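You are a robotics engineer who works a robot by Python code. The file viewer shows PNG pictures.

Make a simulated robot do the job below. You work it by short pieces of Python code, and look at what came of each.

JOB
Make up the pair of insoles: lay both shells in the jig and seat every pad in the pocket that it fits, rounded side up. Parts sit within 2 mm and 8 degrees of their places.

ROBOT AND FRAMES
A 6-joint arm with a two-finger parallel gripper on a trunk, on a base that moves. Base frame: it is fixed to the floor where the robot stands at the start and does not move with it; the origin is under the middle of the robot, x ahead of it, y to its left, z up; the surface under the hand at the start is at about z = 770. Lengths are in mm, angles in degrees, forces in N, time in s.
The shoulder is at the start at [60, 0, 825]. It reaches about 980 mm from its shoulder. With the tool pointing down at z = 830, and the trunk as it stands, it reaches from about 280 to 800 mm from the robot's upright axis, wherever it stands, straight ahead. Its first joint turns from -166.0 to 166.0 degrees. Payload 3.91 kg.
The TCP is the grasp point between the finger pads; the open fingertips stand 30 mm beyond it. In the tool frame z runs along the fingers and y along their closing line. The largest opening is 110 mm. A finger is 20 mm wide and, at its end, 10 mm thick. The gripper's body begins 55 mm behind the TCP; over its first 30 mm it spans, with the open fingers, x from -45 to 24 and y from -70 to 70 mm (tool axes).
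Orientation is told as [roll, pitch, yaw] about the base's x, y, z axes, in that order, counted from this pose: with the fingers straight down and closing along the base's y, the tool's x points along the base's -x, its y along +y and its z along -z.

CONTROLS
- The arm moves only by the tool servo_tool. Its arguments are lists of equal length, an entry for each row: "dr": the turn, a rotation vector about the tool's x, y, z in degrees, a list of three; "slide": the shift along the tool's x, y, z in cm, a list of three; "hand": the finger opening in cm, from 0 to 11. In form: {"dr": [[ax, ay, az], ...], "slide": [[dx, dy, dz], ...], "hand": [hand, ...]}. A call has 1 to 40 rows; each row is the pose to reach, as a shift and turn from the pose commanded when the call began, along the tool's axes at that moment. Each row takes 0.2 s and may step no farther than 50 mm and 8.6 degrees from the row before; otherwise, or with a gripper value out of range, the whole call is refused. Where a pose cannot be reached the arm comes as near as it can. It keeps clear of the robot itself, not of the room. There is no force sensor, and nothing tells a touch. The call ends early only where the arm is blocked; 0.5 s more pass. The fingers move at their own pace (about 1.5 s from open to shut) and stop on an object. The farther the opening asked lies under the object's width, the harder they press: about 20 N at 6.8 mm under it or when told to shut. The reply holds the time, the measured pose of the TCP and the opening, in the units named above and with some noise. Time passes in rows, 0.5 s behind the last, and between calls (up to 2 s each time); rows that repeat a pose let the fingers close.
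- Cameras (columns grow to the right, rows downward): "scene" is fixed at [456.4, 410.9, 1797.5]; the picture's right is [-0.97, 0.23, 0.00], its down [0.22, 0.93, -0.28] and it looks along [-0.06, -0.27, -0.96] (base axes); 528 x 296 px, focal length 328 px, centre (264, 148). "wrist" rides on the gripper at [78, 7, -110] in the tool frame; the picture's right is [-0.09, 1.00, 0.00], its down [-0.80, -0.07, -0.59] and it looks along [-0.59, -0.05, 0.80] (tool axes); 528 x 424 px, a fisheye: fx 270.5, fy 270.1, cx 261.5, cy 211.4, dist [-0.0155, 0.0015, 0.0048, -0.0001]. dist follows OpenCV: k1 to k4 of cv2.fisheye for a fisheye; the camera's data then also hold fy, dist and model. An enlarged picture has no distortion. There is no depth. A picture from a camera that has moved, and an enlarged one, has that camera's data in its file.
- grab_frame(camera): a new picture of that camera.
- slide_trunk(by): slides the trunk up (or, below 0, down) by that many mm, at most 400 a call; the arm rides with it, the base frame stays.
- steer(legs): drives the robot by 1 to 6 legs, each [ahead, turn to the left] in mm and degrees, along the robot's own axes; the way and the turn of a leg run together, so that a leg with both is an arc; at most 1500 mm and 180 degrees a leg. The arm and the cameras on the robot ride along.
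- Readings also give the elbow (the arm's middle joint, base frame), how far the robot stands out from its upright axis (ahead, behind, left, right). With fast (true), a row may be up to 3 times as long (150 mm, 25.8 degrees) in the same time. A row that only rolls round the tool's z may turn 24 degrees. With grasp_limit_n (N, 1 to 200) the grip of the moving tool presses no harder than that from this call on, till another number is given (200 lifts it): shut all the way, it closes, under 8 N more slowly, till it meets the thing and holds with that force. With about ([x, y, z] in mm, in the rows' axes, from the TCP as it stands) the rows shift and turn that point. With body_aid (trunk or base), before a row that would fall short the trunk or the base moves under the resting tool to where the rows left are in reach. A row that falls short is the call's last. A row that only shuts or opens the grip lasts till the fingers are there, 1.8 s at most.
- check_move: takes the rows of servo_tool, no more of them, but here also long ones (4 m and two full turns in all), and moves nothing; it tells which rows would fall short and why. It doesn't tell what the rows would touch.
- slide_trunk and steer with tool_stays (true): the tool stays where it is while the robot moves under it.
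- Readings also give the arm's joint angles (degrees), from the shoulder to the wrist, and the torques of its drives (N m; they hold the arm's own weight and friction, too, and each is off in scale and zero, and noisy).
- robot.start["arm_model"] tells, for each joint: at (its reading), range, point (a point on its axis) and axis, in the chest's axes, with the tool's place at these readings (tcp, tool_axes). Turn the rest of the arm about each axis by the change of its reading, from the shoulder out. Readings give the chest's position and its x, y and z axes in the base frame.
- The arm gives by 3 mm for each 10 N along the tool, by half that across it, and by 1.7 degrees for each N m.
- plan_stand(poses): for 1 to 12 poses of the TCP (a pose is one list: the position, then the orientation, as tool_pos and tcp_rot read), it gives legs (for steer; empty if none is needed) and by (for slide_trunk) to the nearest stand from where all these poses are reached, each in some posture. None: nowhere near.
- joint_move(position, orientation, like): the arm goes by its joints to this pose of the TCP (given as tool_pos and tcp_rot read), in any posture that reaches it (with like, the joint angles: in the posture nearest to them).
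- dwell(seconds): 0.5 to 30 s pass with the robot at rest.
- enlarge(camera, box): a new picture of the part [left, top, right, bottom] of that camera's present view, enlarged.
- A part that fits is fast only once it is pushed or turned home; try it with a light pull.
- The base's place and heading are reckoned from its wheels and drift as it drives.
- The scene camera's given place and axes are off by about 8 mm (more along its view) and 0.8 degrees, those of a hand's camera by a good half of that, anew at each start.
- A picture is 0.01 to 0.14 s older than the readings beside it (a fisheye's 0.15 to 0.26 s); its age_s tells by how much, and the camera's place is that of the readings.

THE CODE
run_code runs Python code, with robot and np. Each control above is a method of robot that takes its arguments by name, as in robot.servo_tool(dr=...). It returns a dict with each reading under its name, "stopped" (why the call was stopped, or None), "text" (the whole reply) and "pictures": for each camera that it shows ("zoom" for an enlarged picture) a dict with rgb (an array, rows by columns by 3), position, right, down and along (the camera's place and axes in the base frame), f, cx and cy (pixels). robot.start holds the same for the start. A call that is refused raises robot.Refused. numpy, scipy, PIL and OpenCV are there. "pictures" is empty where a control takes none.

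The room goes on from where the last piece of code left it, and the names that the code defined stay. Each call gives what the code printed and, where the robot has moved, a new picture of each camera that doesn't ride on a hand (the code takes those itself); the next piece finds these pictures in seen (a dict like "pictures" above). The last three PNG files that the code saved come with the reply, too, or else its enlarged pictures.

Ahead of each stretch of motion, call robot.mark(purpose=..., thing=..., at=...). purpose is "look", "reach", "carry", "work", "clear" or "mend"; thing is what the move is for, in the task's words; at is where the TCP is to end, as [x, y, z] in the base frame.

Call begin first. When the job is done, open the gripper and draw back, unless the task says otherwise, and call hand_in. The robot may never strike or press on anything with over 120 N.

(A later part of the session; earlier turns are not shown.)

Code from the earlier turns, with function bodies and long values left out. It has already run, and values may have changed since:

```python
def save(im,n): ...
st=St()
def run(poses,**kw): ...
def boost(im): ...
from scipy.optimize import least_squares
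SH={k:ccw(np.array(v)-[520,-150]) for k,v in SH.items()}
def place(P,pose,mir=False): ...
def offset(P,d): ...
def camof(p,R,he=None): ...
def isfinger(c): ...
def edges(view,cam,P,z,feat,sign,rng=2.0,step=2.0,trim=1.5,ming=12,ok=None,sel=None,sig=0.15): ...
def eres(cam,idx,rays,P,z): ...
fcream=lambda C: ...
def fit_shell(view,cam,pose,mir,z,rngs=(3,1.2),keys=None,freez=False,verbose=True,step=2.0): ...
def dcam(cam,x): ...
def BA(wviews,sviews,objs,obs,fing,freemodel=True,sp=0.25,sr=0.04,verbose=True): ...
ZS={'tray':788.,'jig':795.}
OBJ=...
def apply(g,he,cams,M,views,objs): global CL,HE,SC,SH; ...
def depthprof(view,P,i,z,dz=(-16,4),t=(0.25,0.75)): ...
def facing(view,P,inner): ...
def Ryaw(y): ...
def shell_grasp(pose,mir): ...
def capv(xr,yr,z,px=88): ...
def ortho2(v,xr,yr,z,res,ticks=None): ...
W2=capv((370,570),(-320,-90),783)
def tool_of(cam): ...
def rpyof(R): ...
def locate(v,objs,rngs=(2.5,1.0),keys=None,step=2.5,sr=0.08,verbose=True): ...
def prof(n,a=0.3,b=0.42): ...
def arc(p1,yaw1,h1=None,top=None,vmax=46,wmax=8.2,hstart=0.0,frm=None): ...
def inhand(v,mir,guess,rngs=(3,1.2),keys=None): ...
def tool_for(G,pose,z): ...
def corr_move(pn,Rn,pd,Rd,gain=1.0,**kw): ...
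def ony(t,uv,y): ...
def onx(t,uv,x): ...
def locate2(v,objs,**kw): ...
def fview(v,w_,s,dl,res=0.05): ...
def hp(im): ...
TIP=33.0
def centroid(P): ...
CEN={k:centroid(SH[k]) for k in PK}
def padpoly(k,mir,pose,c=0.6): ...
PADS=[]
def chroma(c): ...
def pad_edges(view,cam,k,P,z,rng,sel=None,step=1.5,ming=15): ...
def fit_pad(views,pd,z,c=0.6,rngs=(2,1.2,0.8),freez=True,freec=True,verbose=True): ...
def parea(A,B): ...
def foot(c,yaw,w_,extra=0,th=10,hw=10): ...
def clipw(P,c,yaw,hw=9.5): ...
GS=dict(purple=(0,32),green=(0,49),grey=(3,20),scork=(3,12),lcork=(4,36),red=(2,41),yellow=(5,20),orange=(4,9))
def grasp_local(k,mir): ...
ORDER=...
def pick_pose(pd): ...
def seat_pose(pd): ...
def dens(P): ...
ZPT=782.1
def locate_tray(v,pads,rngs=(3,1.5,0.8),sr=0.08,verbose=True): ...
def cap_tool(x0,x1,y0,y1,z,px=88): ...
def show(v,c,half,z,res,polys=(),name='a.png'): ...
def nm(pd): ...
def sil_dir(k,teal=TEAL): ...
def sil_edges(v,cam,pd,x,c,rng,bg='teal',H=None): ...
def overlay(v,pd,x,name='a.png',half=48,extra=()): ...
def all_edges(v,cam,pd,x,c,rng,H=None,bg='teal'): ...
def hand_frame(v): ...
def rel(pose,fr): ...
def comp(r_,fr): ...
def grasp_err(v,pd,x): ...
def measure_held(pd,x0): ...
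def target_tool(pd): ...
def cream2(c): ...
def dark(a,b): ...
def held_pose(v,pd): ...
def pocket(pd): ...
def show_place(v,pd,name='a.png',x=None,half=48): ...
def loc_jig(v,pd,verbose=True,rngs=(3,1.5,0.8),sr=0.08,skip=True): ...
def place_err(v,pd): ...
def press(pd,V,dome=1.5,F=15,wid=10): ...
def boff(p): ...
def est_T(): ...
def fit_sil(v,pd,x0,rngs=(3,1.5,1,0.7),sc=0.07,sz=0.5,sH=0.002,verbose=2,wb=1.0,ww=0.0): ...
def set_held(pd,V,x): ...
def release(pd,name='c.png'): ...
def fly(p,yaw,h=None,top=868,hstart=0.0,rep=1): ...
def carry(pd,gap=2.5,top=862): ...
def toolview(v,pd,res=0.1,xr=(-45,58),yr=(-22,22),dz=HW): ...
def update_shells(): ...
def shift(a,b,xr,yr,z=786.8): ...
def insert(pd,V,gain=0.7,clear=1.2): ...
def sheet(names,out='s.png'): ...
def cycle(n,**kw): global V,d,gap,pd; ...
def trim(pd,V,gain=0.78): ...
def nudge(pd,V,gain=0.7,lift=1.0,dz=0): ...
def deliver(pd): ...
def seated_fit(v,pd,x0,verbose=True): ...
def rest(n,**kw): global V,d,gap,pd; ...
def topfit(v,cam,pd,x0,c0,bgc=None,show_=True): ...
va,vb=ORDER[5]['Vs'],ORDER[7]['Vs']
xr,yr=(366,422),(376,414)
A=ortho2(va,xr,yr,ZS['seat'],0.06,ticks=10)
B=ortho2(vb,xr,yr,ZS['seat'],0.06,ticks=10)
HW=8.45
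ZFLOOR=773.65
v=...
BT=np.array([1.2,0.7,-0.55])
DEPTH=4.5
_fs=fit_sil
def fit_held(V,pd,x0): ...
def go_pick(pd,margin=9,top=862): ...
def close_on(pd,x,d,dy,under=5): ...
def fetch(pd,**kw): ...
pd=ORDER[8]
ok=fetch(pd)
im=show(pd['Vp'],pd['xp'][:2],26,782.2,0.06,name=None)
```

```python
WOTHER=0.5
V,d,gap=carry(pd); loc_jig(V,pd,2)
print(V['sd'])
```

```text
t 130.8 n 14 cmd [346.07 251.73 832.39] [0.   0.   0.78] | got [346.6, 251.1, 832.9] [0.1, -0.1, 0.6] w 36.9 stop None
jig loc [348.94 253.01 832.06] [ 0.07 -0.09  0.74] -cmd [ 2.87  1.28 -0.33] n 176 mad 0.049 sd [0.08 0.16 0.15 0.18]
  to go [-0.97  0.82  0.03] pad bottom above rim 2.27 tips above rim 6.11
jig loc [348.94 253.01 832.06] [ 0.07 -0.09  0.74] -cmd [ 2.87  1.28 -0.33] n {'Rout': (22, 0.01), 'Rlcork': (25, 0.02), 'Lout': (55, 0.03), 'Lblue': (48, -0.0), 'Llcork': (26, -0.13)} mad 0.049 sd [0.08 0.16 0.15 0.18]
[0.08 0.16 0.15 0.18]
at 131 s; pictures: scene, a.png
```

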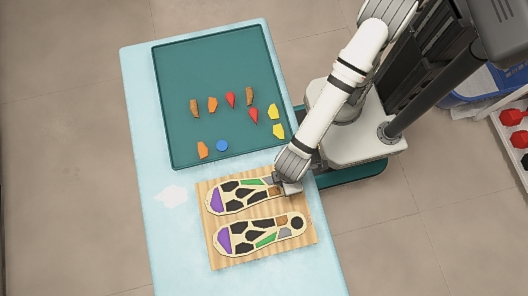

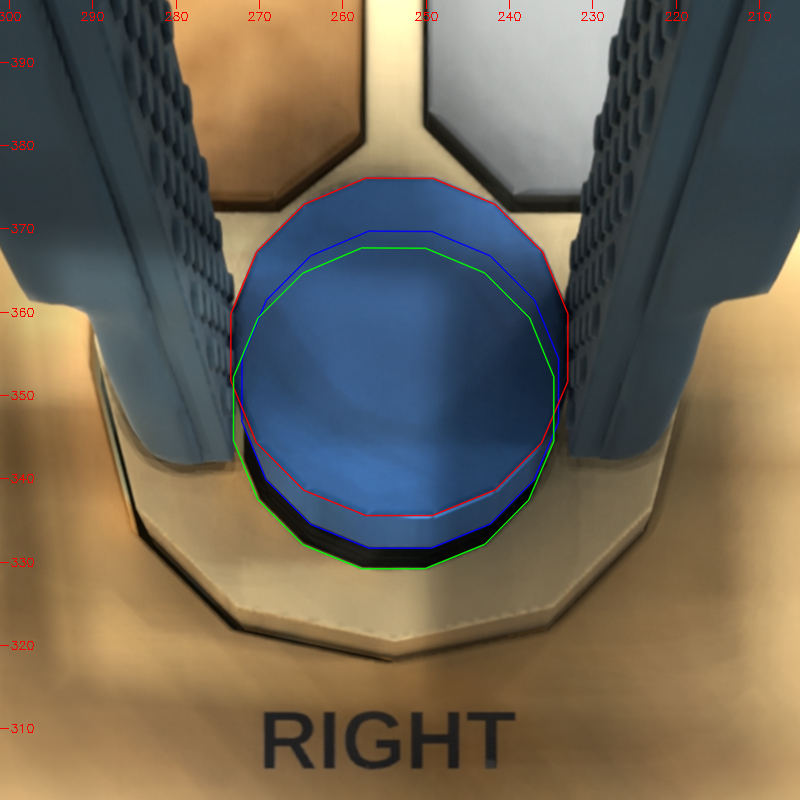

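```python
def loc_jig(v,pd,verbose=True,rngs=(3,1.5,0.8),sr=0.08):
    T=v['T']; x=np.zeros(6); own='L' if pd['mir'] else 'R'
    def cam(x): Rt,pt=dcam((T[1],T[0]),x); return camof(pt,Rt)
    for rng in rngs:
        c=cam(x); obs=[]
        for n in('R','L'):
            o=OBJ[n]; z=ZS['seat']
            for k in SH:
                P=place(SH[k],o['pose'],o['mir']); s,L=facing({'c':c},P,k!='out'); wk=1
                filled=any(p['k']==k and p['mir']==o['mir'] and (p['in']=='shell' or p is pd) for p in PADS)
                if k=='out': E=edges(v,c,P,z,lambda C:C[...,2],1,rng,step=2.5,ok=lambda a,b:cream2(a)&~isfinger(b)&(b[...,2]<0.75*a[...,2]),sel=list(np.where(s>0.1)[0])); wk=0.5
                elif not filled: E=edges(v,c,P,z,fcream,-1,rng,step=2,ok=lambda a,b:cream2(b)&dark(a,b))
                elif k==pd['k'] and n==own and pd['in']=='hand':
                    E=edges(v,c,P,z,fcream,-1,rng,step=2,ok=lambda a,b:cream2(b)&(a.max(-1)<0.25*b[...,0]),sel=list(np.where(s<-0.1)[0]))
                else: E=edges(v,c,P,z,fcream,-1,rng,step=2,ok=lambda a,b:cream2(b)&(fcream(a)<0.6*fcream(b))&~isfinger(a),sel=list(np.where(s<-0.25)[0])); wk=0.7
                if len(E[0])>3: obs.append((E[0],E[1],offset(P,0.04 if k=='out' else -0.04),z,n+k,(1 if n==own else WOTHER)*wk))
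        wt=np.concatenate([np.full(len(o[0]),o[5]) for o in obs])
        def f(x):
            c=cam(x); rr=np.concatenate([eres(c,*o[:4]) for o in obs])/0.3; a=0.25 if rng<2 else 2
            return np.r_[wt*np.sign(rr)*np.sqrt(a*np.log1p(rr**2/a)),x[:3]/[sr,sr,0.3],x[3:]/[3,3,2]]
        s=least_squares(f,x); x=s.x
    v['c']=cam(x); p,Rt=tool_of(v['c']); rr=[eres(v['c'],*o[:4]) for o in obs]; v['sd']=np.sqrt(np.diag(np.linalg.inv(s.jac.T@s.jac)))[2:]
    if verbose: print('jig loc',p,rpyof(Rt),'-cmd',p-v['cmd'][0],'n',{o[4]:(len(a),round(float(np.median(a)),2)) for o,a in zip(obs,rr)} if verbose==2 else sum(map(len,rr)),'mad %.3f'%np.median(abs(np.concatenate(rr))),'sd',v['sd'])
    return p,Rt
WOTHER=0.35; loc_jig(V,pd,2)
V,d,gap=insert(pd,V,gain=0.7,clear=0.8)
```

```text
jig loc [348.92 253.04 832.08] [ 0.05 -0.11  0.74] -cmd [ 2.85  1.31 -0.31] n {'Rout': (22, 0.01), 'Rblue': (7, -0.03), 'Rscork': (7, 0.06), 'Rgrey': (9, -0.0), 'Rlcork': (26, 0.01), 'Rgreen': (12, 0.05), 'Lout': (55, 0.02), 'Lblue': (48, -0.01), 'Lscork': (24, -0.02), 'Lgrey': (21, -0.19), 'Llcork': (26, -0.14), 'Lgreen': (20, -0.07)} mad 0.049 sd [0.07 0.13 0.13 0.19]
  to go [-0.95  0.79  0.04] pad bottom above rim 2.29 tips above rim 6.13
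t 132.0 n 5 cmd [345.41 252.28 827.06] [0.  0.  0.8] | got [346.5, 253.4, 825.2] [0.0, -0.1, 0.7] w 36.9 stop None
dtau [-0.48  0.4   0.23  0.05  0.02  0.05  0.08]
jig loc [348.35 253.5  826.75] [-0.03 -0.09  0.73] -cmd [ 2.94  1.22 -0.31] n 250 mad 0.052 sd [0.08 0.16 0.14 0.19]
  to go [-0.38  0.33  0.05] pad bottom above rim -3.04 tips above rim 0.80
at 132 s; pictures: scene, b.png
```

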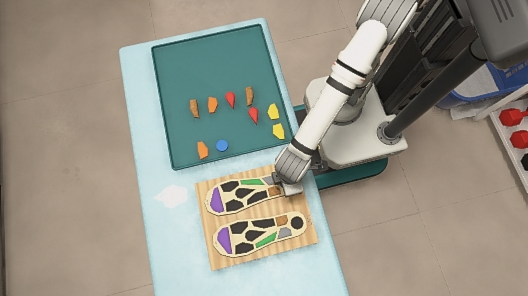

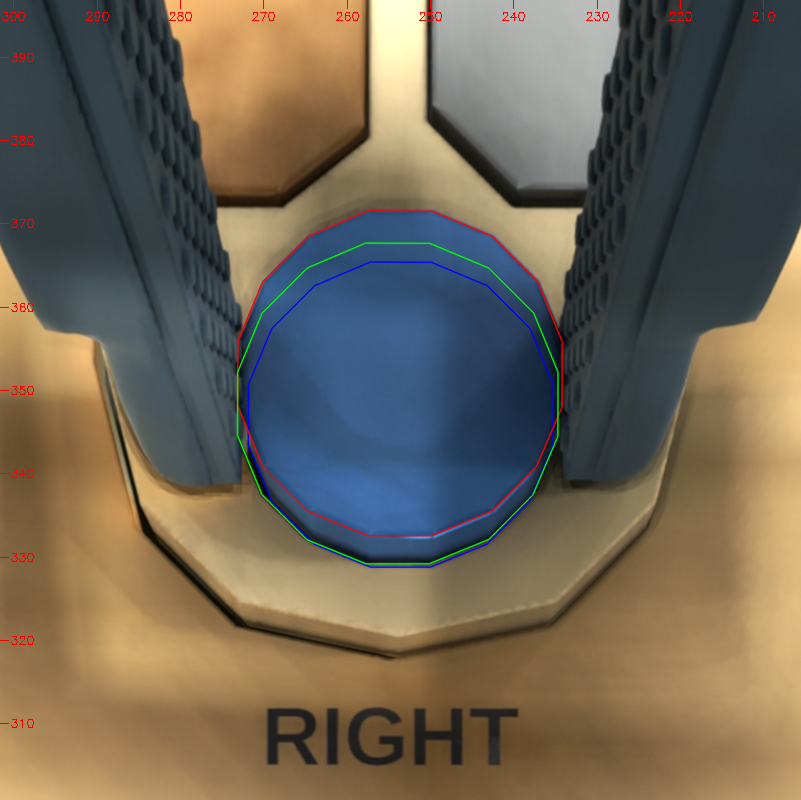

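```python
def release(pd,name='c.png'):
    w_=grasp_local(pd['k'],pd['mir'])[2]
    robot.mark(purpose='clear',thing=nm(pd),at=list(st.p))
    r=run([(st.p,st.R,w_+5)]*2); pd['in']='shell'
    V=cap_tool(-70,80,-120,120,ZS['seat']); loc_jig(V,pd)
    x=seated_fit(V,pd,np.r_[seat_pose(pd),ZS['seat']-7.1]); show_place(V,pd,name,x=x); pd['Vs']=V
    h=x[3]+HW-ZS['seat']; return 0.3<h<2.6 and np.linalg.norm(x[:2]-seat_pose(pd)[:2])<1.0
def deliver(pd):
    V,d,gap=carry(pd)
    if np.linalg.norm(d[:2])>1.5 and np.linalg.norm(d[:2])<4 and gap>0.5: V,d,gap=trim(pd,V,0.7)
    if np.linalg.norm(d[:2])<1.5 and abs(d[2])<1 and gap>0.3: V,d,gap=insert(pd,V,gain=0.7,clear=1.0)
    return V,d,gap
BJ=np.array([2.2,1.9,-0.1])
cycle(9)
```

```text
t 132.8 n 2 cmd [345.41 252.28 827.06] [0.  0.  0.8] | got [346.2, 253.8, 826.9] [0.0, -0.1, 0.7] w 42.5 stop None
jig loc [348.23 253.61 826.81] [-0.02 -0.1   0.72] -cmd [ 2.82  1.33 -0.26] n 251 mad 0.041 sd [0.08 0.16 0.14 0.19]
seated right heel pad off [-0.13 -0.17  0.08] wall top above rim 1.73 n 80 mad 0.042
t 135.3 n 12 cmd [511.7   85.32 811.15] [ 0.    0.   56.95] | got [511.5, 84.9, 811.0] [-0.2, -0.2, 56.9] w 46.6 stop None
blue True [511.88  86.88  56.21 771.53   0.54   8.45] sd [0.08 0.12 0.78 0.24 0.03] b5:2:0.09 b6:5:-0.06 b7:5:-0.04 b8:5:-0.02 b9:5:-0.01 b10:5:0.02 b11:2:0.05 t0:5:-0.06 t1:5:-0.02 t2:5:-0.02 t3:5:0.03 t4:5:0.08 t13:5:0.04 t14:5:0.01 t15:4:-0.05 w6:5:0.36 w7:5:0.46 w8:5:0.47 w9:5:0.47 w10:5:0.39
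   pad - expected [-1.02  0.86 -0.19 -2.12]
grasp err [-0.8   1.15 -2.06] -0.13
t 136.6 n 3 cmd [511.7   85.32 809.71] [ 0.    0.   56.95] | got [510.5, 84.4, 810.2] [-0.1, -0.2, 56.7] w 36.6 stop None
blue True [512.66  85.77  56.02 773.33   0.53   8.45] sd [0.08 0.12 0.83 0.24 0.03] b5:2:0.08 b6:5:-0.03 b7:5:-0.03 b8:5:0.01 b9:5:-0.01 b10:5:0.00 b11:2:0.07 t0:3:-0.04 t1:5:0.00 t2:5:0.01 t3:3:0.04 t13:3:0.02 t14:5:0.02 t15:5:-0.04 w6:5:0.35 w7:5:0.46 w8:5:0.51 w9:5:0.48 w10:5:0.41
held rel [-0.1  -0.09 -0.68] free wall 3.09
model w 37.2
shell R vs bed [-0.4  -0.93  0.01] 542
shell L vs bed [-0.74 -0.84 -0.07] 601
t 139.5 n 14 cmd [346.19 376.68 831.64] [ 0.    0.   -0.04] | got [344.4, 375.6, 832.6] [0.1, 0.3, -0.1] w 36.6 stop None
jig loc [348.24 377.12 832.  ] [ 0.07  0.31 -0.07] -cmd [2.05 0.44 0.36] n 223 mad 0.057 sd [0.08 0.15 0.15 0.22]
  to go [0.15 1.46 0.03] pad bottom above rim 2.96 tips above rim 6.05
  to go [0.15 1.46 0.03] pad bottom above rim 2.96 tips above rim 6.05
t 140.6 n 5 cmd [346.3  377.7  826.59] [ 0.    0.   -0.03] | got [346.4, 378.2, 827.9] [0.1, 0.3, 0.0] w 36.6 stop None
dtau [ 0.3   0.93  0.13  0.54  0.13 -0.08  0.  ]
jig loc [348.49 378.67 827.59] [ 0.09  0.3  -0.06] -cmd [2.2  0.97 1.  ] n 194 mad 0.026 sd [0.09 0.19 0.16 0.24]
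  to go [-0.1  -0.1   0.02] pad bottom above rim -1.45 tips above rim 1.64
at 141 s; pictures: scene, o_c.png, o_f.png, o_b.png
```

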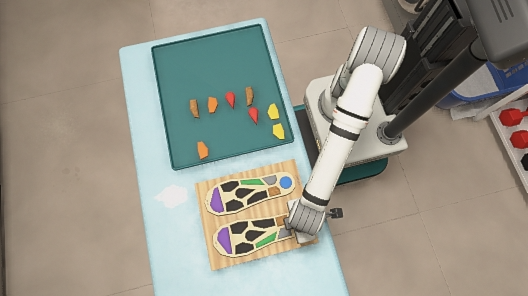

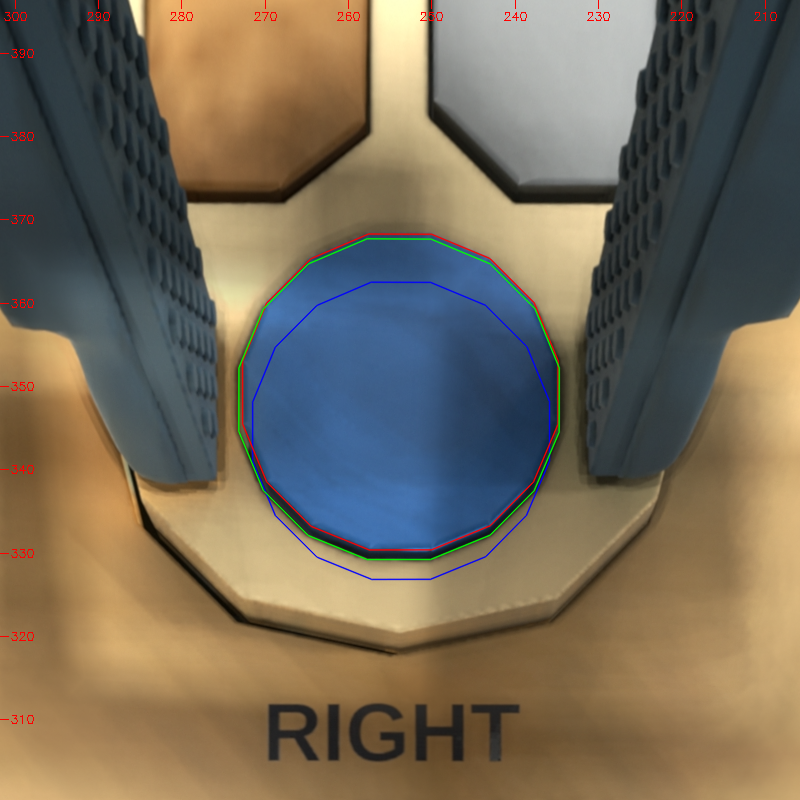

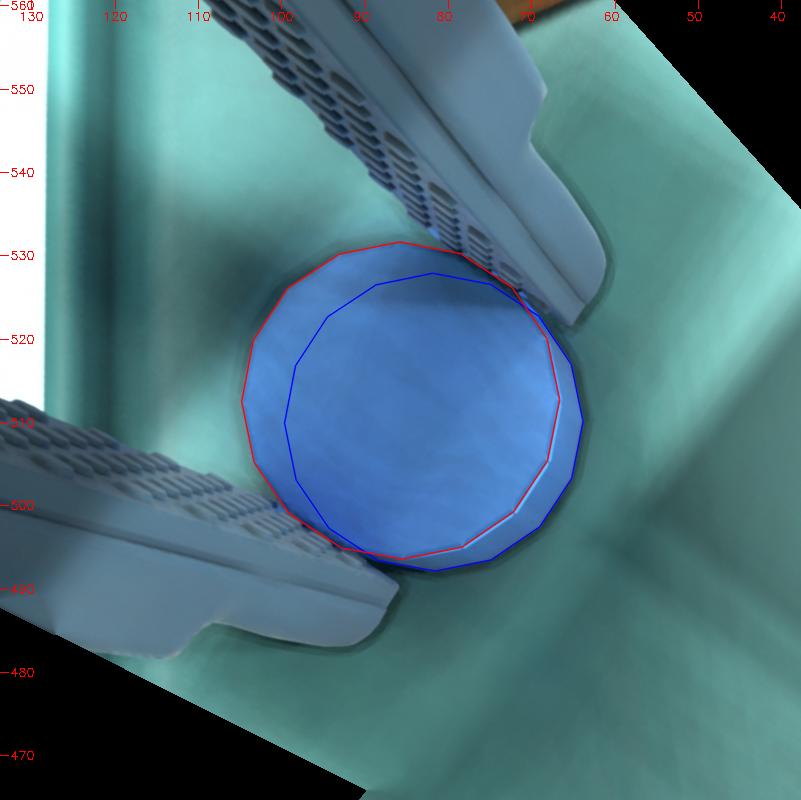

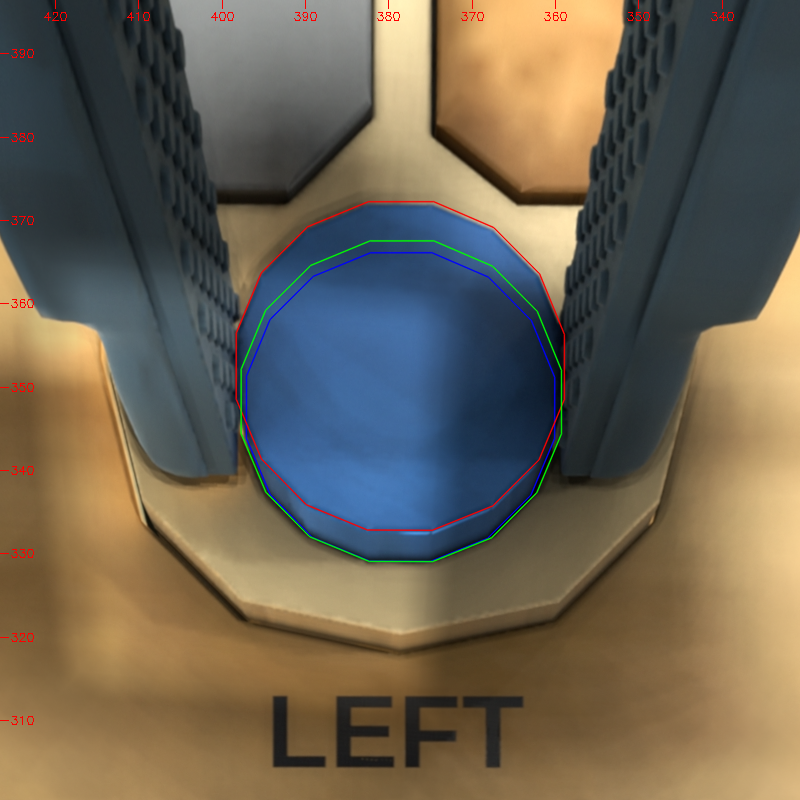

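```python
def go_pick(pd,margin=9,top=862):
    c,yaw,w_=pick_pose(pd); zg=ZFLOOR+HW+TIP-DEPTH; p=np.r_[c,zg]-BT
    robot.mark(purpose='reach',thing=nm(pd),at=list(p))
    r=fly(p,yaw,w_+margin,top,0.05,rep=2)
    V=cap_tool(-52,58,-30,30,ZPT); x=fit_held(V,pd,np.r_[pd['pose'],ZFLOOR])
    print('   pad - expected',x[:4]-np.r_[pd['pose'],ZFLOOR]); d,dy=grasp_err(V,pd,x); pd['Vp']=V; pd['xp']=x
    return V,x,d,dy
BT=np.array([1.2,0.5,-0.35])
if release(pd):
    pd=ORDER[10]; ok=fetch(pd); print(ok); update_shells()
```

```text
t 141.8 n 2 cmd [346.3  377.7  826.59] [ 0.    0.   -0.03] | got [346.5, 378.1, 827.7] [0.1, 0.3, 0.0] w 42.6 stop None
jig loc [348.62 378.81 826.65] [ 0.09  0.3  -0.04] -cmd [2.33 1.1  0.06] n 204 mad 0.031 sd [0.09 0.18 0.15 0.24]
seated left heel pad off [-0.43  0.31  0.01] wall top above rim 1.87 n 78 mad 0.060
t 145.7 n 19 cmd [574.47 -62.82 810.95] [ 0.    0.   86.39] | got [573.7, -62.8, 810.8] [0.0, -0.1, 86.2] w 34.6 stop None
lcork False [574.24 -62.62  80.37 773.93   0.53   8.45] sd [0.04 0.16 0.12 0.38 0.03] b0:20:-0.01 t1:32:0.03 t2:29:-0.01 t4:64:-0.00 w0:20:0.40
   pad - expected [0.39 0.7  0.29 0.28]
grasp err [0.52 0.65 0.19] 0.48
t 146.7 n 2 cmd [574.47 -62.82 810.95] [ 0.    0.   86.39] | got [575.2, -64.2, 811.7] [0.1, -0.1, 86.2] w 25.0 stop None
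lcork False [574.17 -63.11  80.52 774.35   0.52   8.45] sd [0.04 0.17 0.11 0.39 0.03] b0:20:0.00 t1:26:0.03 t2:26:-0.01 t4:58:0.02 w0:20:0.38
held rel [-0.58  1.59 -5.68] free wall 3.70
model w 25.8
True
shell R vs bed [-0.4  -0.93  0.01] 539
shell L vs bed [-0.84 -0.78 -0.09] 559
at 147 s; pictures: scene, c.png, f.png
```

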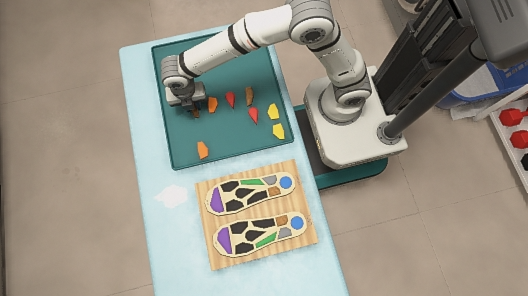

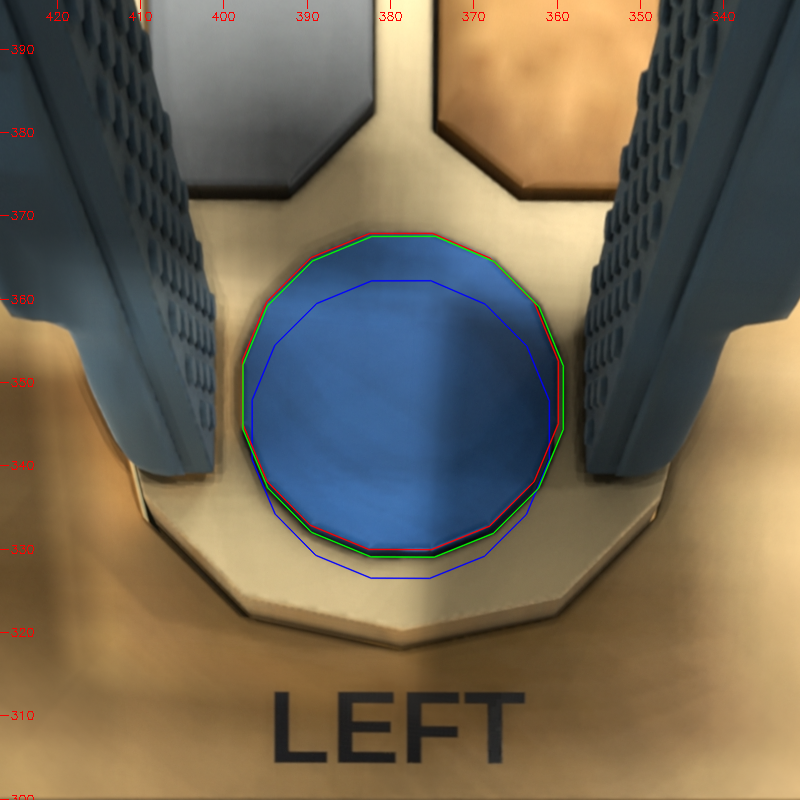

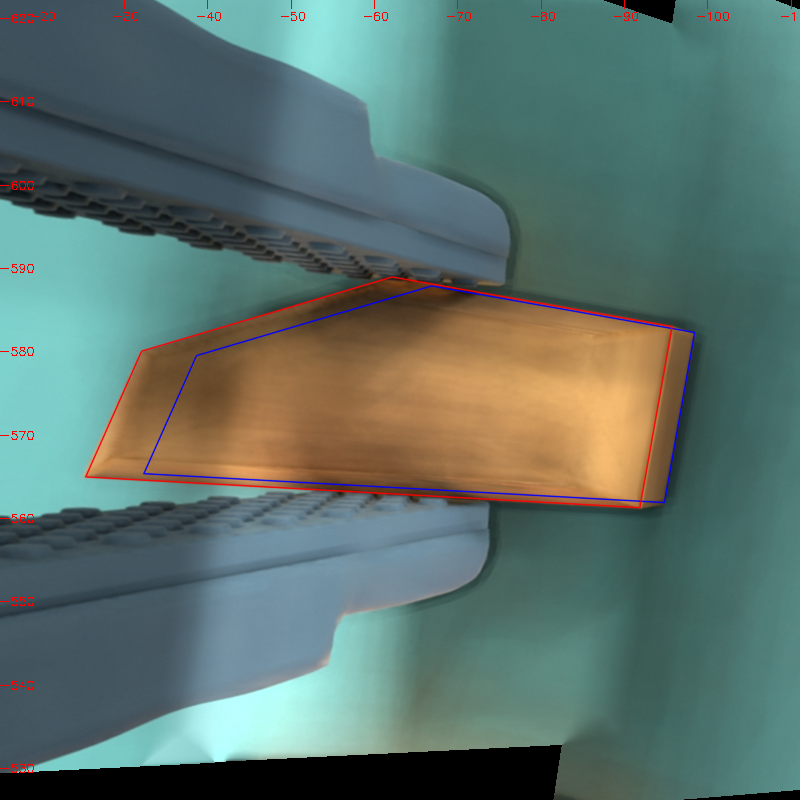

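```python
V,d,gap=deliver(pd)
```

```text
t 150.2 n 17 cmd [441.69 272.83 832.25] [0.   0.   6.22] | got [440.9, 273.1, 831.4] [0.2, -0.1, 6.1] w 25.0 stop None
jig loc [443.37 273.82 831.11] [ 0.12 -0.12  6.11] -cmd [ 1.68  1.   -1.14] n 422 mad 0.040 sd [0.05 0.11 0.09 0.11]
  to go [0.52 0.9  0.11] pad bottom above rim 1.46 tips above rim 5.16
  to go [0.52 0.9  0.11] pad bottom above rim 1.46 tips above rim 5.16
t 151.3 n 5 cmd [442.05 273.46 828.09] [0.   0.   6.27] | got [441.9, 273.2, 826.3] [0.2, -0.1, 6.1] w 25.0 stop None
dtau [ 0.11  0.89 -0.16  0.28 -0.03 -0.07  0.04]
jig loc [443.75 274.5  827.79] [ 0.11 -0.1   6.18] -cmd [ 1.7   1.04 -0.3 ] n 409 mad 0.041 sd [0.06 0.11 0.09 0.1 ]
  to go [0.14 0.22 0.03] pad bottom above rim -1.86 tips above rim 1.84
at 151 s; pictures: scene, a.png, b.png
```

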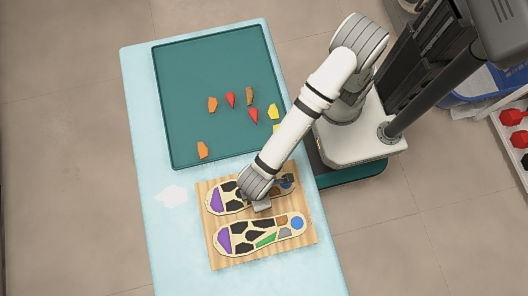

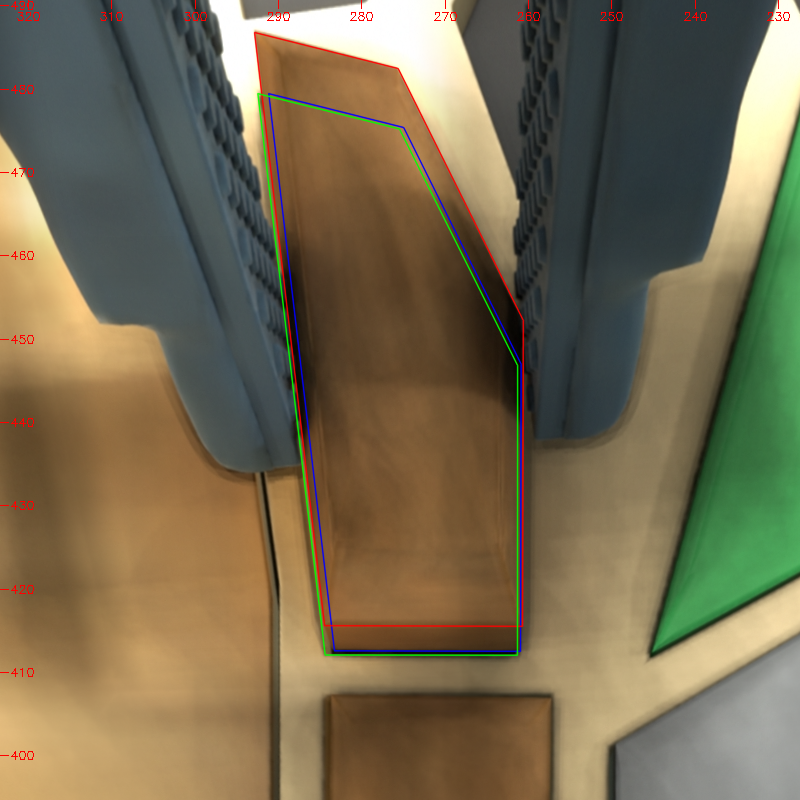

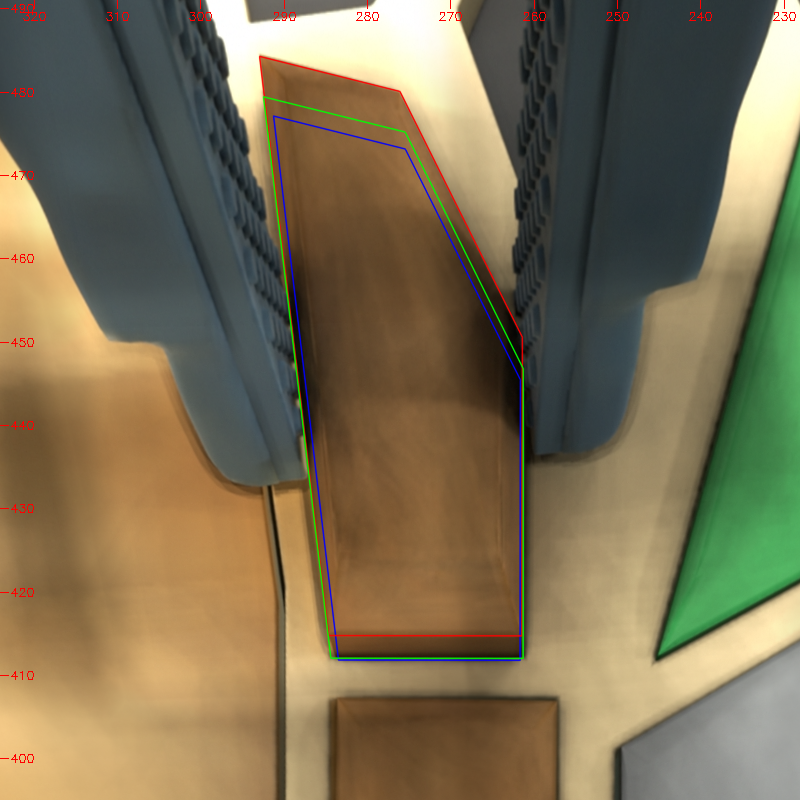

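```python
BJ=np.array([2.0,1.5,-0.2])
cycle(11)
```

```text
t 152.1 n 2 cmd [442.05 273.46 828.09] [0.   0.   6.27] | got [442.0, 273.2, 826.1] [0.2, -0.1, 6.1] w 31.4 stop None
jig loc [443.84 274.06 826.82] [ 0.13 -0.09  6.16] -cmd [ 1.79  0.6  -1.27] n 414 mad 0.038 sd [0.05 0.1  0.08 0.11]
seated right cork arch pad off [-0.19 -0.    0.22] wall top above rim 1.95 n 145 mad 0.114
t 155.6 n 17 cmd [384.35 -61.77 810.95] [ 0.  0. 84.] | got [384.5, -61.7, 810.3] [-0.2, -0.2, 84.1] w 34.9 stop None
lcork True [387.3  -62.3   89.17 773.45   0.53   8.45] sd [0.04 0.17 0.12 0.38 0.03] b3:20:-0.01 t1:29:-0.01 t2:32:0.02 t4:64:0.00 w3:20:0.43
   pad - expected [ 0.13  0.26 -1.14 -0.2 ]
grasp err [ 0.39  0.38 -0.03] -1.24
t 156.6 n 2 cmd [384.35 -61.77 810.95] [ 0.  0. 84.] | got [385.1, -61.3, 811.9] [-0.2, -0.1, 84.1] w 25.0 stop None
lcork True [387.13 -62.83  89.27 774.22   0.53   8.45] sd [0.04 0.16 0.11 0.39 0.03] b3:20:-0.00 t1:27:0.01 t2:30:0.03 t4:52:0.02 w3:20:0.42
held rel [-1.62 -1.71  5.17] free wall 3.53
model w 25.8
shell R vs bed [-0.38 -0.95  0.01] 542
shell L vs bed [-0.84 -0.78 -0.09] 560
t 160.6 n 19 cmd [442.55 355.89 832.18] [ 0.    0.   -5.91] | got [441.7, 357.0, 832.4] [0.1, -0.1, -5.7] w 25.0 stop None
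jig loc [444.16 357.51 832.16] [ 0.04 -0.09 -5.67] -cmd [ 1.6   1.63 -0.02] n 395 mad 0.058 sd [0.06 0.1  0.09 0.11]
  to go [ 0.4  -0.13 -0.25] pad bottom above rim 2.68 tips above rim 6.21
  to go [ 0.4  -0.13 -0.25] pad bottom above rim 2.68 tips above rim 6.21
t 161.7 n 5 cmd [442.83 355.8  826.97] [ 0.    0.   -6.04] | got [442.1, 355.2, 826.3] [0.1, 0.0, -6.1] w 25.0 stop None
dtau [-0.05  0.08  0.07 -0.01 -0.04  0.13  0.07]
jig loc [445.04 356.87 826.73] [-0.   -0.01 -6.12] -cmd [ 2.21  1.08 -0.24] n 372 mad 0.056 sd [0.06 0.12 0.1  0.11]
  to go [-0.49  0.51  0.21] pad bottom above rim -2.74 tips above rim 0.78
at 162 s; pictures: scene, o_c.png, o_f.png, o_b.png
```

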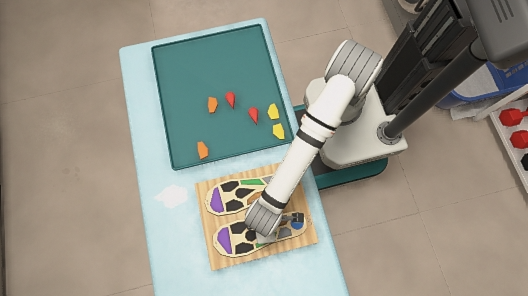

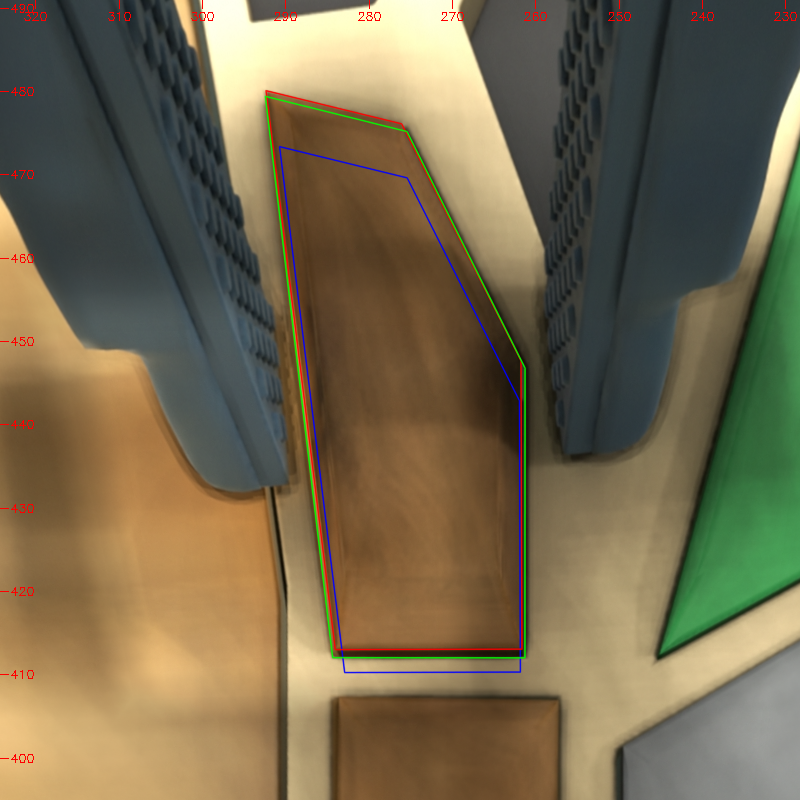

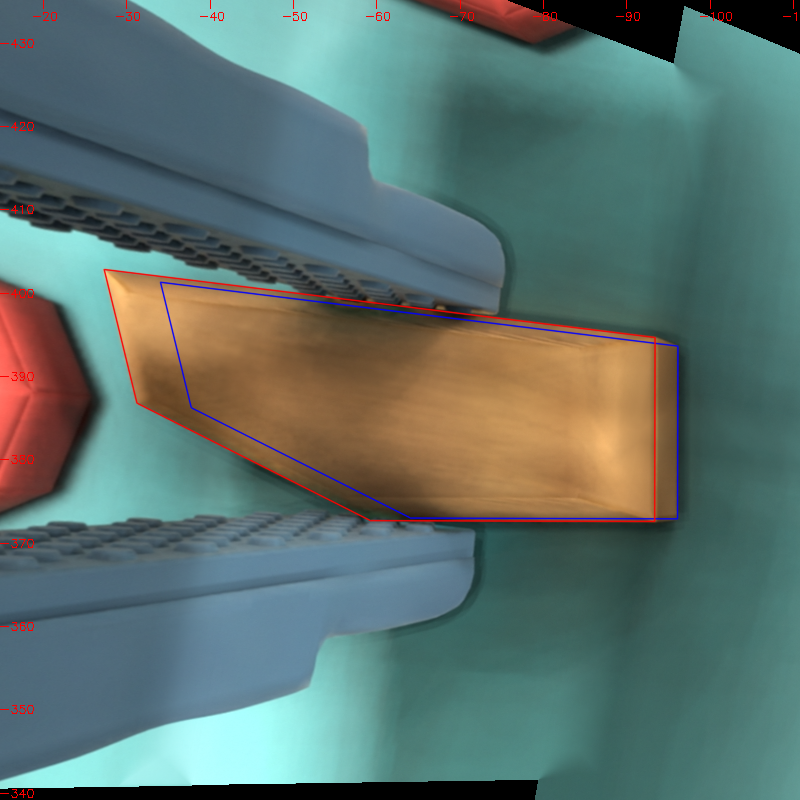

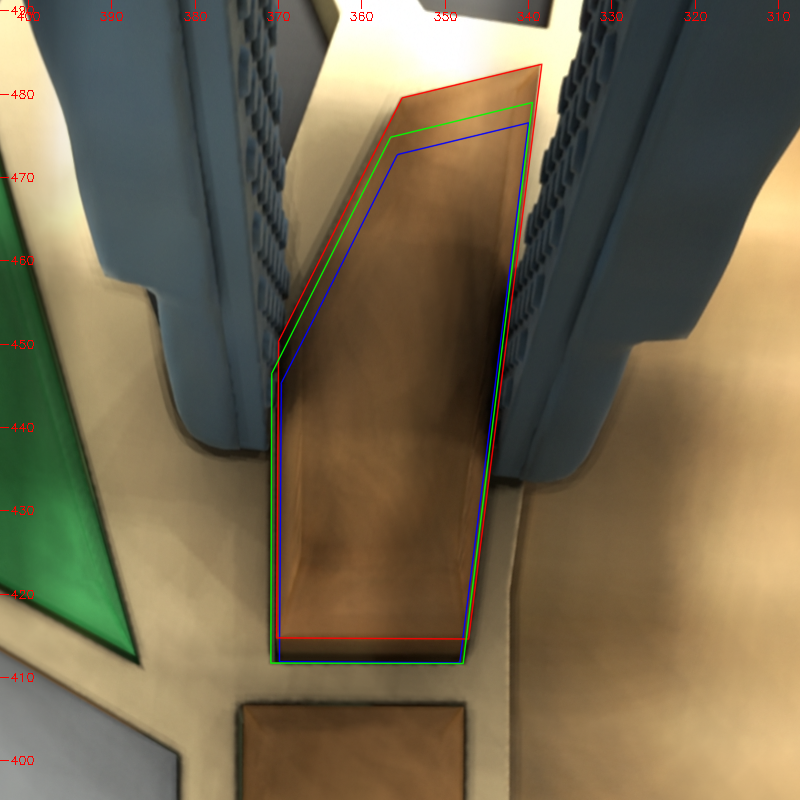

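```python
for s_ in(41,43,44,45):
    GS['red']=(2,s_); cl,yl,w_=grasp_local('red',False); cl=cl+CEN['red']
    print(s_,{q:round(sum(parea(f,offset(SH[q],-.5)) for f in foot(cl,yl,w_,2.5)),1) for q in('green','lcork','purple')})
GS['red']=(2,44)
if release(pd):
    pd=ORDER[12]; ok=fetch(pd); print(ok); update_shells()
```

```text
41 {'green': 10.7, 'lcork': 0.0, 'purple': 0.0}
43 {'green': 10.3, 'lcork': 0.0, 'purple': 0.0}
44 {'green': 9.9, 'lcork': 0.0, 'purple': 0.0}
45 {'green': 9.5, 'lcork': 0.0, 'purple': 0.0}
t 162.7 n 2 cmd [442.83 355.8  826.97] [ 0.    0.   -6.04] | got [442.3, 355.4, 826.0] [0.0, -0.2, -6.2] w 31.0 stop None
jig loc [445.18 357.08 826.24] [-0.02 -0.16 -6.14] -cmd [ 2.35  1.28 -0.73] n 377 mad 0.059 sd [0.06 0.11 0.09 0.11]
seated left cork arch pad off [ 0.06 -0.28  0.06] wall top above rim 2.16 n 145 mad 0.046
t 167.3 n 21 cmd [448.53 -75.27 810.95] [   0.      0.   -109.91] | got [447.8, -74.5, 810.2] [-0.1, 0.0, -110.1] w 40.9 stop None
red False [450.07 -66.23 -90.18 774.12   0.53   8.45] sd [0.08 0.2  0.13 0.34 0.03] b1:48:-0.01 t0:5:0.02 t2:48:0.01 t3:11:-0.01 w1:28:0.58
   pad - expected [ 0.4   0.35 -0.74  0.47]
grasp err [0.62 0.18 0.67] -0.55
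t 168.2 n 2 cmd [448.53 -75.27 810.95] [   0.      0.   -109.91] | got [447.5, -76.3, 810.1] [-0.2, 0.0, -110.1] w 31.1 stop None
red False [449.45 -66.36 -89.64 773.42   0.53   8.45] sd [0.13 0.2  0.2  0.43 0.03] b1:48:0.01 t0:1:-0.34 t2:34:-0.00 t3:11:0.02 w1:28:0.56
held rel [-8.09 -2.97 20.46] free wall 4.12
model w 32.0
True
shell R vs bed [-0.38 -0.95  0.01] 542
shell L vs bed [-0.78 -0.82 -0.08] 557
at 168 s; pictures: scene, c.png, f.png
```

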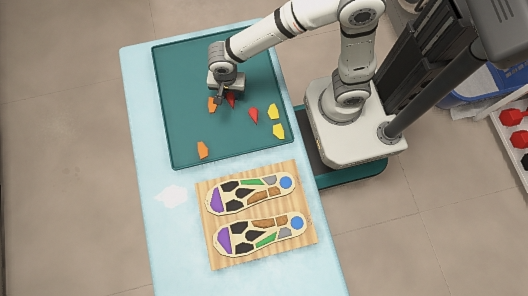

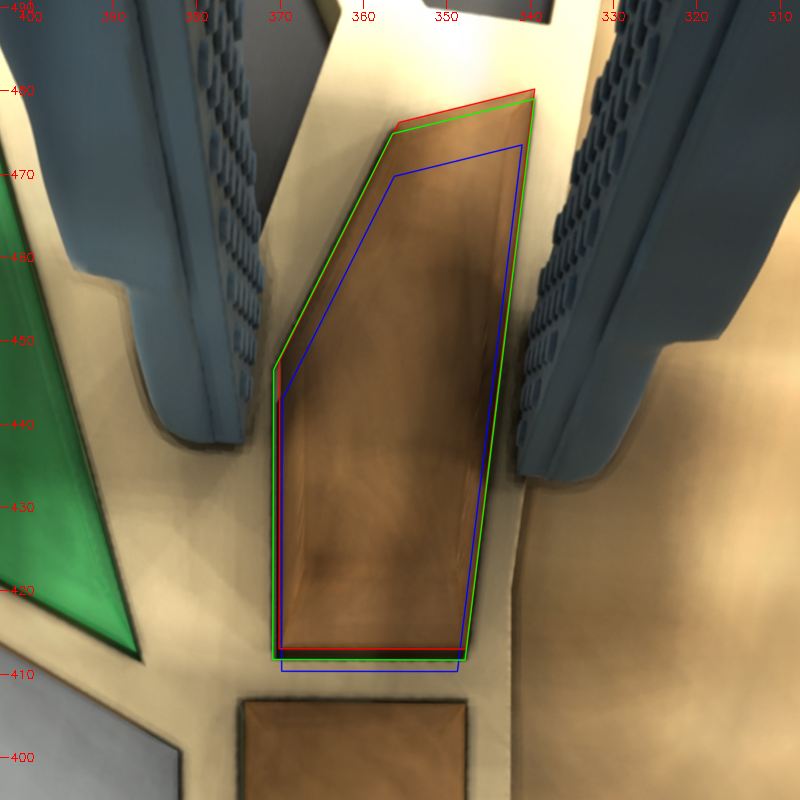

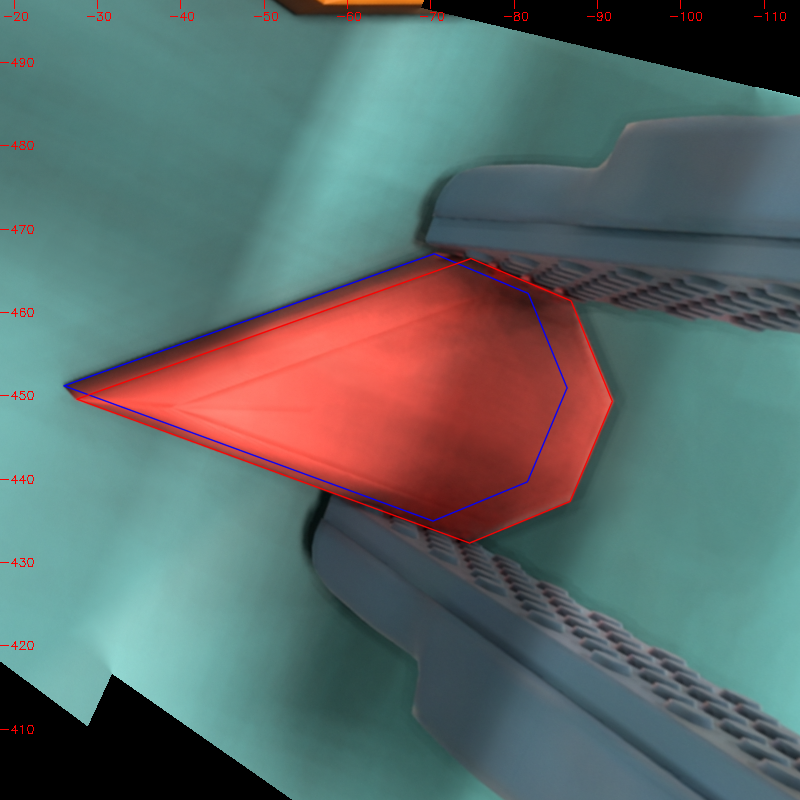

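```python
CLEAR={'red':1.7}
def deliver(pd):
    V,d,gap=carry(pd)
    if np.linalg.norm(d[:2])>1.5 and np.linalg.norm(d[:2])<4 and gap>0.5: V,d,gap=trim(pd,V,0.7)
    if np.linalg.norm(d[:2])<1.5 and abs(d[2])<1 and gap>0.3: V,d,gap=insert(pd,V,gain=0.7,clear=CLEAR.get(pd['k'],1.0))
    return V,d,gap
def release(pd,name='c.png'):
    w_=grasp_local(pd['k'],pd['mir'])[2]
    robot.mark(purpose='clear',thing=nm(pd),at=list(st.p))
    r=run([(st.p,st.R,w_+(3.5 if pd['k']=='red' else 5))]*2); pd['in']='shell'
    V=cap_tool(-70,80,-120,120,ZS['seat']); loc_jig(V,pd)
    x=seated_fit(V,pd,np.r_[seat_pose(pd),ZS['seat']-7.1]); show_place(V,pd,name,x=x); pd['Vs']=V
    h=x[3]+HW-ZS['seat']; return 0.3<h<2.6 and np.linalg.norm(x[:2]-seat_pose(pd)[:2])<1.0
V,d,gap=deliver(pd)
```

```text
t 172.1 n 19 cmd [488.04 250.29 832.77] [  0.     0.   -19.91] | got [488.5, 250.3, 831.2] [0.2, -0.1, -20.0] w 31.1 stop None
jig loc [490.49 250.54 832.15] [  0.19  -0.1  -19.95] -cmd [ 2.45  0.25 -0.62] n 461 mad 0.038 sd [0.04 0.11 0.07 0.12]
  to go [-0.45  1.25  0.04] pad bottom above rim 2.08 tips above rim 6.20
  to go [-0.45  1.25  0.04] pad bottom above rim 2.08 tips above rim 6.20
t 173.2 n 5 cmd [487.73 251.17 828.27] [  0.    0.  -19.9] | got [488.0, 252.7, 830.0] [0.2, -0.1, -20.0] w 31.1 stop None
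dtau [-0.02 -0.56 -0.12 -0.29  0.12 -0.09 -0.05]
jig loc [489.86 251.78 828.72] [  0.23  -0.03 -19.91] -cmd [2.13 0.61 0.46] n 453 mad 0.215 sd [0.07 0.15 0.1  0.14]
  to go [ 0.18  0.02 -0.  ] pad bottom above rim -1.34 tips above rim 2.77
at 173 s; pictures: scene, a.png, b.png
```

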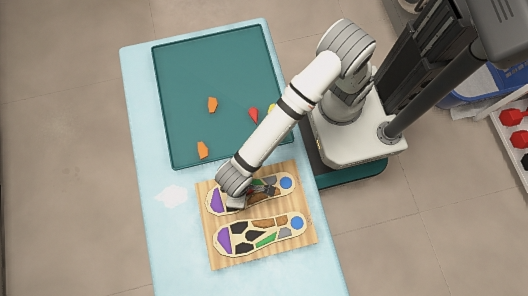

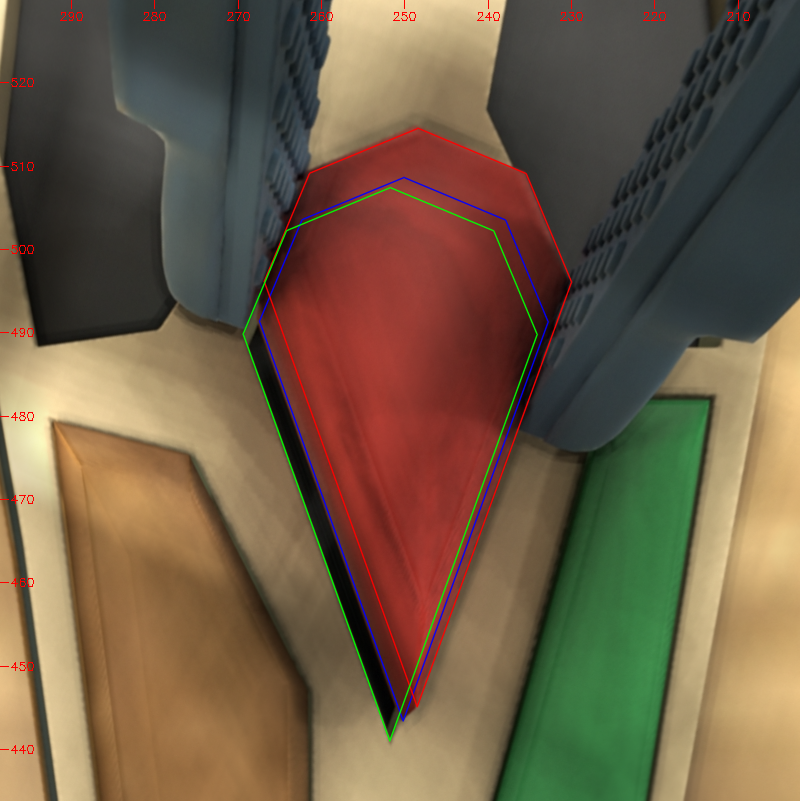

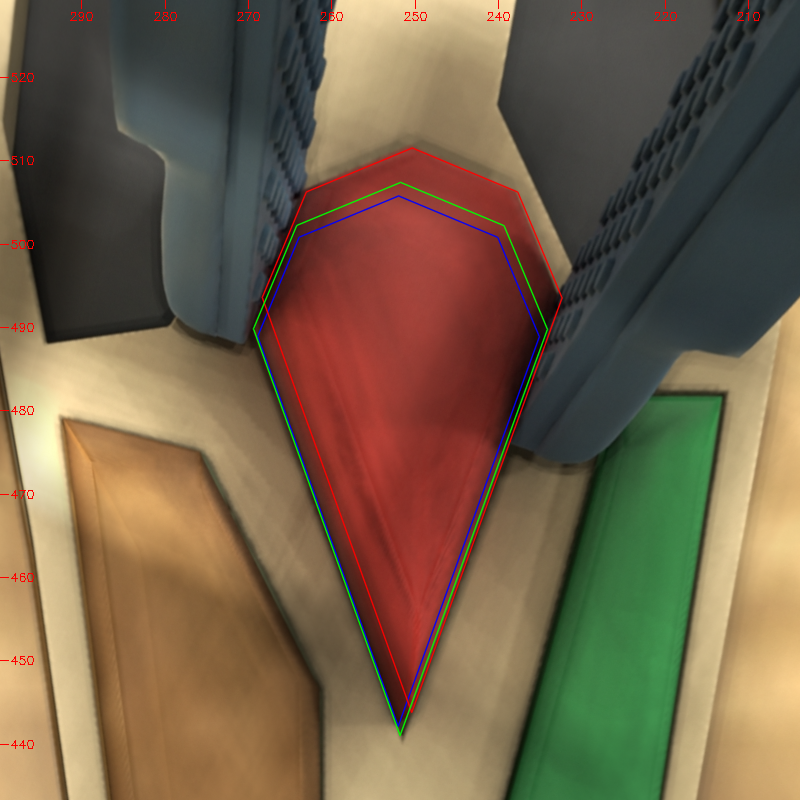

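```python
WOTHER=0.02; loc_jig(V,pd,2); d,gap=place_err(V,pd)
fit_shell(V,V['c'],OBJ['L']['pose'],True,ZS['seat'],(1.5,1),keys=['red','yellow','orange']); print(OBJ['L']['pose'])
WOTHER=0.15
if gap<-0.6 and np.linalg.norm(d[:2])<0.8: cycle(13)
```

```text
jig loc [490.31 251.79 828.19] [  0.18  -0.09 -20.02] -cmd [ 2.58  0.62 -0.08] n {'Ryellow': (36, 0.03), 'Rorange': (38, 0.01), 'Rpurple': (22, 0.03), 'Lout': (18, 0.54), 'Lred': (42, 0.65), 'Lyellow': (26, -0.29), 'Lorange': (45, 0.53), 'Lpurple': (38, -0.48)} mad 0.452 sd [0.09 0.16 0.1  0.18]
  to go [-0.27  0.01  0.11] pad bottom above rim -1.88 tips above rim 2.24
shell [458.85 376.2   -0.77 792.95] n 215 mad 0.037
[458.54 377.01  -0.73]
t 174.0 n 2 cmd [487.73 251.17 828.27] [  0.    0.  -19.9] | got [488.1, 252.8, 829.8] [0.2, -0.1, -20.0] w 35.1 stop None
jig loc [490.8  252.45 827.8 ] [  0.2   -0.09 -19.93] -cmd [ 3.06  1.28 -0.47] n 450 mad 0.488 sd [0.09 0.15 0.09 0.17]
seated right red teardrop pad off [-0.07 -0.1  -0.23] wall top above rim 1.72 n 128 mad 0.063
t 176.5 n 12 cmd [386.99  -2.26 810.95] [  0.     0.   -70.77] | got [387.1, -1.4, 810.1] [-0.1, 0.0, -70.8] w 41.6 stop None
red True [388.21   6.72 -90.82 774.33   0.53   8.45] sd [0.07 0.2  0.12 0.33 0.03] b3:48:0.04 t1:11:0.01 t2:42:-0.01 t4:11:-0.01 w3:46:-0.33
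   pad - expected [-0.14  0.29  0.43  0.68]
grasp err [-0.07 -0.02  1.02] 0.45
t 177.4 n 3 cmd [386.99  -2.26 811.67] [  0.     0.   -70.77] | got [387.9, -1.5, 811.5] [-0.1, 0.0, -70.8] w 31.4 stop None
red True [388.41   7.16 -91.43 774.5    0.53   8.45] sd [0.08 0.21 0.14 0.34 0.03] b3:48:0.04 t1:11:0.04 t2:39:-0.00 t4:7:-0.01 w3:46:-0.34
held rel [ -8.31   2.62 -20.63] free wall 3.71
model w 32.0
shell R vs bed [-0.82 -0.21 -0.06] 545
shell L vs bed [-0.78 -0.83 -0.08] 557
t 181.3 n 19 cmd [487.89 379.01 832.36] [ 0.   0.  19.9] | got [486.5, 378.1, 833.7] [0.1, -0.1, 19.9] w 31.3 stop None
jig loc [489.74 379.62 833.  ] [ 0.1  -0.09 19.93] -cmd [1.85 0.61 0.63] n 421 mad 0.081 sd [0.08 0.14 0.1  0.16]
  to go [ 0.15  0.89 -0.02] pad bottom above rim 3.33 tips above rim 7.05
  to go [ 0.15  0.89 -0.02] pad bottom above rim 3.33 tips above rim 7.05
t 182.4 n 5 cmd [488.   379.63 827.02] [ 0.    0.   19.89] | got [488.3, 380.1, 828.1] [0.1, -0.1, 19.9] w 31.3 stop None
dtau [ 0.03  0.81  0.05  0.59 -0.07 -0.18 -0.05]
jig loc [490.81 380.18 827.12] [ 0.1  -0.08 19.92] -cmd [2.81 0.55 0.1 ] n 429 mad 0.052 sd [0.08 0.13 0.09 0.15]
  to go [-0.92  0.33 -0.02] pad bottom above rim -2.55 tips above rim 1.17
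at 182 s; pictures: scene, o_c.png, o_f.png, o_b.png
```

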